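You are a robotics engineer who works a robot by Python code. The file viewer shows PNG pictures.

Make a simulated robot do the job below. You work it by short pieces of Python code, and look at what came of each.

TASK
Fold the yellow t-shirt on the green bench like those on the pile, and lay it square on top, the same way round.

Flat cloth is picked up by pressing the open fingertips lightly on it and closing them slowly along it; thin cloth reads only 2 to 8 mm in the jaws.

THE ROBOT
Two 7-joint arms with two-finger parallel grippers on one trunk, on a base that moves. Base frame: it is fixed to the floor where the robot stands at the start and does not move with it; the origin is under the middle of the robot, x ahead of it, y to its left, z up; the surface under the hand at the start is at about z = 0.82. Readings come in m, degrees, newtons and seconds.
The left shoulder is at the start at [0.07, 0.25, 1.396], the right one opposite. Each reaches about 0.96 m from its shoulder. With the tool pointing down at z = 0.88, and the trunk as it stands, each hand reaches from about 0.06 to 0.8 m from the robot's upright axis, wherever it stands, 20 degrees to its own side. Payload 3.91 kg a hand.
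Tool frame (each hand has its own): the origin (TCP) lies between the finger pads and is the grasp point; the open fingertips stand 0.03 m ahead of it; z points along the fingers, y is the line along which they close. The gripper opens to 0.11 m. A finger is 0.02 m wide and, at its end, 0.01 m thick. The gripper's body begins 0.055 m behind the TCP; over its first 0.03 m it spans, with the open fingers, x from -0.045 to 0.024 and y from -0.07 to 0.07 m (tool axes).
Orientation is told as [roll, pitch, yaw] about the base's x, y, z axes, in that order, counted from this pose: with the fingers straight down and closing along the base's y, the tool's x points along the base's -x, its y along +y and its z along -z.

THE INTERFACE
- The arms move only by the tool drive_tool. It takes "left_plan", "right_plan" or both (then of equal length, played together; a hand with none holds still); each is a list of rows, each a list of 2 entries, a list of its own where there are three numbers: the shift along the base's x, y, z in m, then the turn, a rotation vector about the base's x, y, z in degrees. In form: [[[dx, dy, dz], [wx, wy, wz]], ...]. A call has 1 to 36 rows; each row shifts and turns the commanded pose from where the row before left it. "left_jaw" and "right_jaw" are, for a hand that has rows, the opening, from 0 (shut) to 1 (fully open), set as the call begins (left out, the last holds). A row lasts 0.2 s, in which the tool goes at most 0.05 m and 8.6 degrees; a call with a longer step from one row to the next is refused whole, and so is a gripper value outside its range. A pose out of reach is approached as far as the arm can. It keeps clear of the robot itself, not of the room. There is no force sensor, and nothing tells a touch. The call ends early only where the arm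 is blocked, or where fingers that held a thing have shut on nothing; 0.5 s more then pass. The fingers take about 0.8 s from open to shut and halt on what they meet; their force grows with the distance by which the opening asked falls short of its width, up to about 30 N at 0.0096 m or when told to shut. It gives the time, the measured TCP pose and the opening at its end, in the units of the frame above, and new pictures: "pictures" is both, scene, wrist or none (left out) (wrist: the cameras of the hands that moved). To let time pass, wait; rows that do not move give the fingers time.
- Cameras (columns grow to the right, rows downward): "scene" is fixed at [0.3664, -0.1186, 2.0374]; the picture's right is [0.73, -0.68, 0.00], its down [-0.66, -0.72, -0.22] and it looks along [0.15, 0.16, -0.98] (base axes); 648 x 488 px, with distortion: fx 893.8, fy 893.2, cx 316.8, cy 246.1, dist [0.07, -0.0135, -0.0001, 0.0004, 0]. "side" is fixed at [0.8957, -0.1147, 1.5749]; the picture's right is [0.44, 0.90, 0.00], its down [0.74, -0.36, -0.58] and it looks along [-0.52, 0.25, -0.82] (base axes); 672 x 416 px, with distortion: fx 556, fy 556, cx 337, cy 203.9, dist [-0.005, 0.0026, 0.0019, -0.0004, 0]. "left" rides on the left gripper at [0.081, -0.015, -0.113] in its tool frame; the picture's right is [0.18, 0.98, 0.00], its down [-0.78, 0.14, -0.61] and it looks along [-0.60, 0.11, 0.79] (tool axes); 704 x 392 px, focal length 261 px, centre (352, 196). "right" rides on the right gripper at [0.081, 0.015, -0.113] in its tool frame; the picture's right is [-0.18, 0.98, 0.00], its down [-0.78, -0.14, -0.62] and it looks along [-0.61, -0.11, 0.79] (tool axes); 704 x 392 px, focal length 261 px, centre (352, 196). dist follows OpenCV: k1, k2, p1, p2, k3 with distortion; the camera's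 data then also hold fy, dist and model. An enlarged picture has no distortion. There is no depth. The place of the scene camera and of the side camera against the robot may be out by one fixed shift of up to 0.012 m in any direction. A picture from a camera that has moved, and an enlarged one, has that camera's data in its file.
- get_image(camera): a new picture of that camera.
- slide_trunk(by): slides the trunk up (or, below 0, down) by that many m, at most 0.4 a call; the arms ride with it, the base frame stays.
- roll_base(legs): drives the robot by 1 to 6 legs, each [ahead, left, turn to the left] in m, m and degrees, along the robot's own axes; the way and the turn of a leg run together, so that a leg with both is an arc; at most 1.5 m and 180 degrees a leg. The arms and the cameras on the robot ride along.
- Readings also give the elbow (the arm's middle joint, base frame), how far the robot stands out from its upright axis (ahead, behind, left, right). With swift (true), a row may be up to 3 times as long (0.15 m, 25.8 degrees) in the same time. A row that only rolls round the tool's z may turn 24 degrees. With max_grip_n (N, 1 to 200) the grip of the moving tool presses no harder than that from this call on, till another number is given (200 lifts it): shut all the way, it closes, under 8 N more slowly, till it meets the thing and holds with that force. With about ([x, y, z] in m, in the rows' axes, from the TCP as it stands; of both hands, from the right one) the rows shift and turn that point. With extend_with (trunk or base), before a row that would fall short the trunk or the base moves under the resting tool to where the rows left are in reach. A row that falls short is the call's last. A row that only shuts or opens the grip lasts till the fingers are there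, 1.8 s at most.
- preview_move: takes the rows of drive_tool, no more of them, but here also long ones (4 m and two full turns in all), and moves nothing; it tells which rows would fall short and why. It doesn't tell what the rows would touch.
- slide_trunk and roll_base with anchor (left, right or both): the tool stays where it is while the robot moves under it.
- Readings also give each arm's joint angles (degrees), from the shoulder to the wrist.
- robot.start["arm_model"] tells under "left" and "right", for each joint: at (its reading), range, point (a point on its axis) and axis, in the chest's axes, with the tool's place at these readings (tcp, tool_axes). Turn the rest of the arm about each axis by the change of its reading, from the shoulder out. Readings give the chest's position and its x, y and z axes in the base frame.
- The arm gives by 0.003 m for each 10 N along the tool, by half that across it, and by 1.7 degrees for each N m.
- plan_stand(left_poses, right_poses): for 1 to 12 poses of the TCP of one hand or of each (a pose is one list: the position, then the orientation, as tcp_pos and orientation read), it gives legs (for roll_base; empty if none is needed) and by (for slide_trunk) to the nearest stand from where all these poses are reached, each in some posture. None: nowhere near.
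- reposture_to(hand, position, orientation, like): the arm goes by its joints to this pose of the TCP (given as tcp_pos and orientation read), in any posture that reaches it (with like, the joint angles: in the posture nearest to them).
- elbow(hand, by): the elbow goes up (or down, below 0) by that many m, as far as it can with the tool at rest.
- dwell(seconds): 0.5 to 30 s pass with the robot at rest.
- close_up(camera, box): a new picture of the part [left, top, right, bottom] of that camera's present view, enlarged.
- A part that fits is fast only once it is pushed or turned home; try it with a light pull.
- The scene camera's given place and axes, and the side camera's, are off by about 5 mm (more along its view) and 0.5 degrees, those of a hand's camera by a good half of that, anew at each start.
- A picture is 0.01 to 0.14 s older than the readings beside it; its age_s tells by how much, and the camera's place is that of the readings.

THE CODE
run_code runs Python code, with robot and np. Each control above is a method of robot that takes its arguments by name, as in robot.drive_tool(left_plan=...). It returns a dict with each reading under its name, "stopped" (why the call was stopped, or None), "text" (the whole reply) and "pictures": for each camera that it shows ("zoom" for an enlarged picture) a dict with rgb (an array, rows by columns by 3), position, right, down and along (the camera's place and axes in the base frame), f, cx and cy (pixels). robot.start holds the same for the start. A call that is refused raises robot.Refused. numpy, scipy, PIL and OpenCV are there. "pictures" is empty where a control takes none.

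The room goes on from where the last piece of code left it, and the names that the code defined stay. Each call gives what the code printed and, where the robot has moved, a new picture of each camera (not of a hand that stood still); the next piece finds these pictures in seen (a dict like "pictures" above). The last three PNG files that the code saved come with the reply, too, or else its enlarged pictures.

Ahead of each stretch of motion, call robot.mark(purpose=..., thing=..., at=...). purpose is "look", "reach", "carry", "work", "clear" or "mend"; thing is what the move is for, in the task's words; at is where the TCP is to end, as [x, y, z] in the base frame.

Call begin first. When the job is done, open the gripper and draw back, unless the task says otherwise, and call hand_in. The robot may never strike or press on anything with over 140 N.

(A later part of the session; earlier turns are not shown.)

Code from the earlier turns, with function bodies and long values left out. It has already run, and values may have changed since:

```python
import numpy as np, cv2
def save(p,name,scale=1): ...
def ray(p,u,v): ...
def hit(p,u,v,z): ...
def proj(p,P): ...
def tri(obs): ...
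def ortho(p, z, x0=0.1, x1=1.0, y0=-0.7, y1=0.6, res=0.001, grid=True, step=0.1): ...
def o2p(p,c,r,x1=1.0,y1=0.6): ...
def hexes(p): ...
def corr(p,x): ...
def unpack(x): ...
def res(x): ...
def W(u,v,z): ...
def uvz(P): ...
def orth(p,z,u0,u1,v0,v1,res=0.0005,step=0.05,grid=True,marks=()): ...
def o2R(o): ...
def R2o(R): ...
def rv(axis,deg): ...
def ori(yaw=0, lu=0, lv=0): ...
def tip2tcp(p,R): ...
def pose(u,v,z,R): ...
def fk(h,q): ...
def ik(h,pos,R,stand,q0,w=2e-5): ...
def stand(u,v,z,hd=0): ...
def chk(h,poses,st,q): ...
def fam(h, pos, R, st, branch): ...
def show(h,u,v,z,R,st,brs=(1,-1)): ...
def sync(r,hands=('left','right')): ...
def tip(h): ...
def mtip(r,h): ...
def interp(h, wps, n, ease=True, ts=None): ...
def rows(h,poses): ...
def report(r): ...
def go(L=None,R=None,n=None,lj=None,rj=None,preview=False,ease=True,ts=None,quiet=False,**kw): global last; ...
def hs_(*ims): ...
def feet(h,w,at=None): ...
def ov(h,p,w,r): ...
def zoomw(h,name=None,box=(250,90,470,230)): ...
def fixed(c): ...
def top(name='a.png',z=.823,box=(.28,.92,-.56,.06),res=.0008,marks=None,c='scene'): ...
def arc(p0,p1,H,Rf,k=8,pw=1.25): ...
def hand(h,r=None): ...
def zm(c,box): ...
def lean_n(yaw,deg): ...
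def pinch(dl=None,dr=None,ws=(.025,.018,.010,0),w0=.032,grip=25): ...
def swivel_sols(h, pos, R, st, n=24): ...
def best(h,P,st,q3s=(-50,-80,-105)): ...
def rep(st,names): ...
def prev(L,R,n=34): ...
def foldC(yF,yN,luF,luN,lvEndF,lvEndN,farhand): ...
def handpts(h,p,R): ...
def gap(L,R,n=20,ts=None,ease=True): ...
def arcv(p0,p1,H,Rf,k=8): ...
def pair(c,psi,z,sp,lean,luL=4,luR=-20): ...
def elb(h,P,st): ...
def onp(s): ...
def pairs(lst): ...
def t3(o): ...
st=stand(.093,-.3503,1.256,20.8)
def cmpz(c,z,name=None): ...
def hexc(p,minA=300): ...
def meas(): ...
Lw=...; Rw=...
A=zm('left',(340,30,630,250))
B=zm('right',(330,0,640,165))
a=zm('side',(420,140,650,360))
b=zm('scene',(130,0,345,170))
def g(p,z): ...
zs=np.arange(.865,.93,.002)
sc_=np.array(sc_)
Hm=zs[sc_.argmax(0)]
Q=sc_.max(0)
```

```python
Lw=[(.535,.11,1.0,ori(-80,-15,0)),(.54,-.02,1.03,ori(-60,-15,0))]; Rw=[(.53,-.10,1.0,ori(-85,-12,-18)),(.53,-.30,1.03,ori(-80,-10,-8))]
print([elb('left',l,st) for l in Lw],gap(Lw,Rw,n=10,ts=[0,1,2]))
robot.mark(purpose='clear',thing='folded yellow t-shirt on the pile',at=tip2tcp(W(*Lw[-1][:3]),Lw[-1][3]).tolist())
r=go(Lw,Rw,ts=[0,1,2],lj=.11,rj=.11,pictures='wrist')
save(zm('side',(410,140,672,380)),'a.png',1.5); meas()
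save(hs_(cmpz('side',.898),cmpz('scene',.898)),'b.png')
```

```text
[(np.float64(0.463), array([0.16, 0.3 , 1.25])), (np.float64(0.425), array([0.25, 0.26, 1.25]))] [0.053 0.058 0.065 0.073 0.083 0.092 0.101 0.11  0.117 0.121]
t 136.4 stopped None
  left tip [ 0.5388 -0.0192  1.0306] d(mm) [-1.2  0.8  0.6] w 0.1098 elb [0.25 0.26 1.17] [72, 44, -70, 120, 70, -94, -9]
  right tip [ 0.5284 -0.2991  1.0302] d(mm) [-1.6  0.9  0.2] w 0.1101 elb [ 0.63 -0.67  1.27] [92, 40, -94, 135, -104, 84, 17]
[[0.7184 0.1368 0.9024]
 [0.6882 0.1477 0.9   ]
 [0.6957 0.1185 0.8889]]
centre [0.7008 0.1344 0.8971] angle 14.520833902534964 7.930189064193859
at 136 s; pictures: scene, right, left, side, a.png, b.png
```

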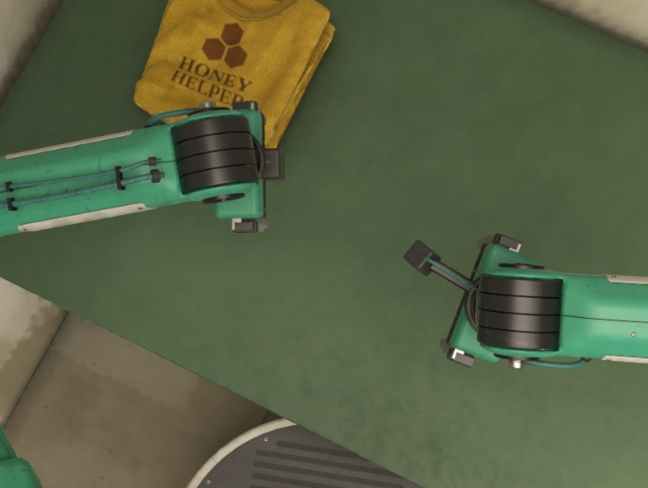

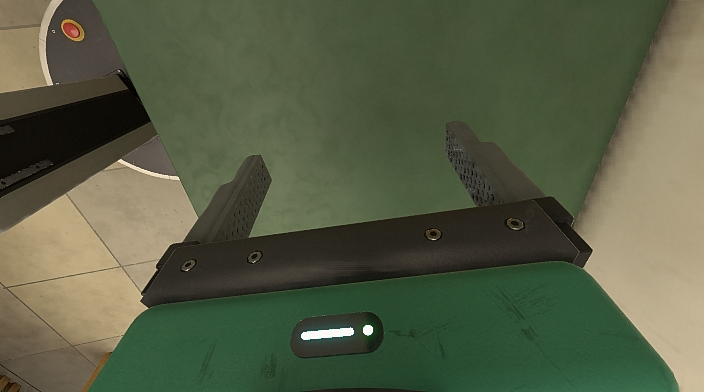

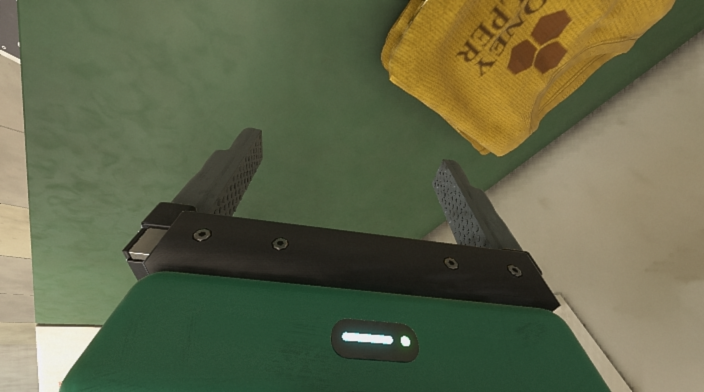

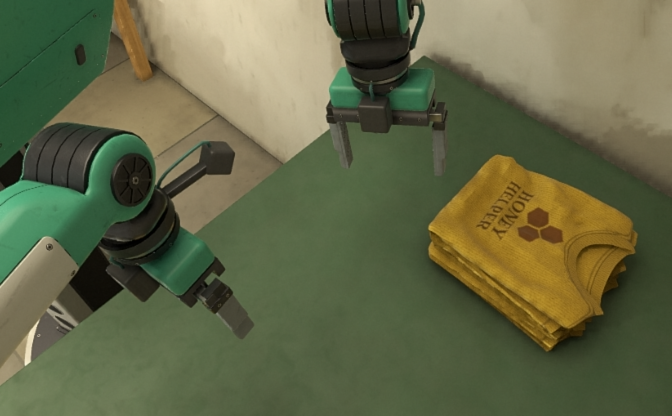

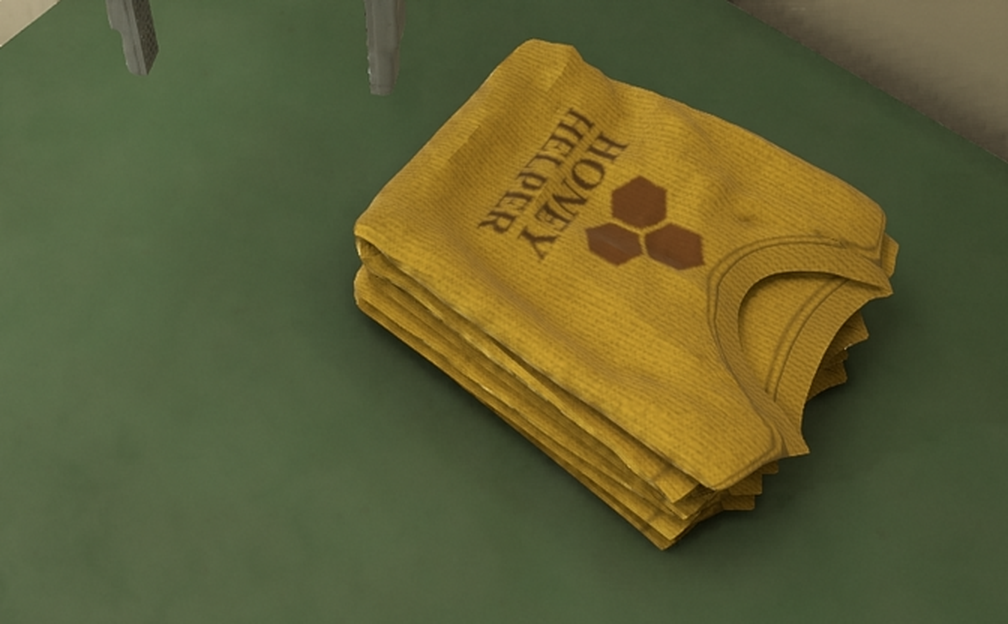

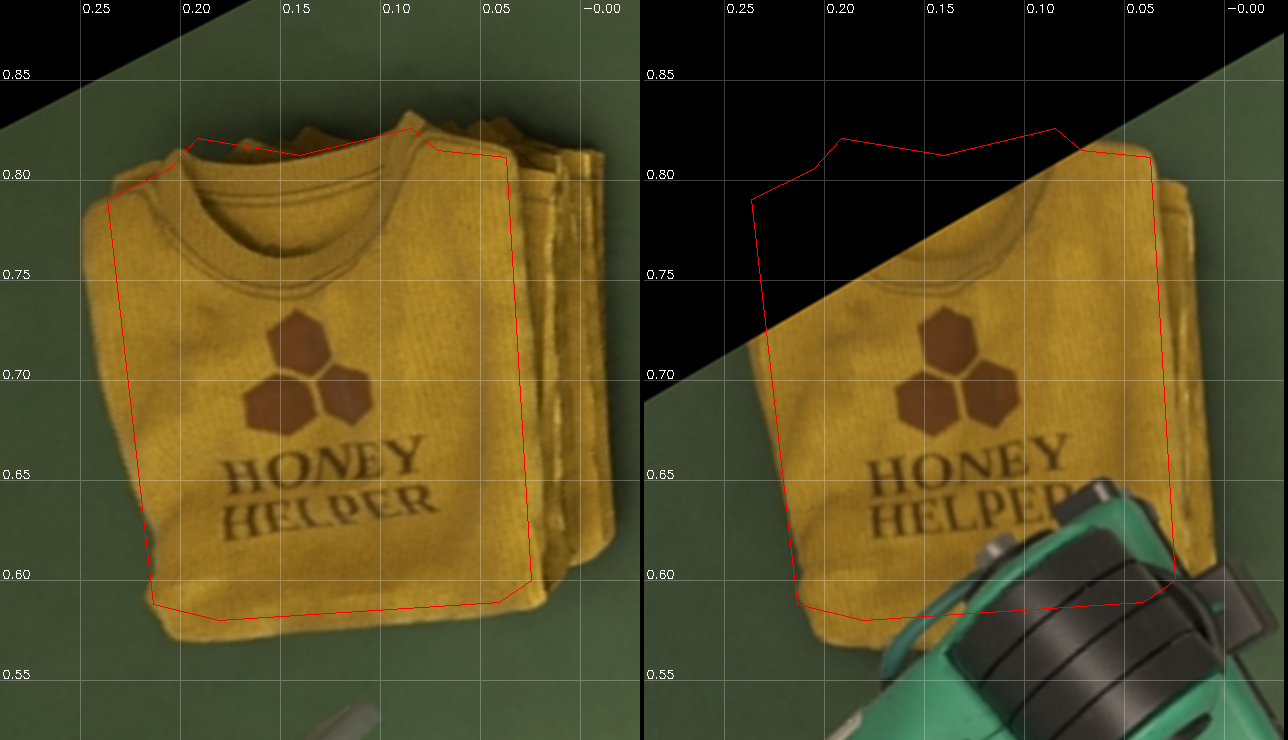

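Request:
hand_in()

```text
Handed in.
```

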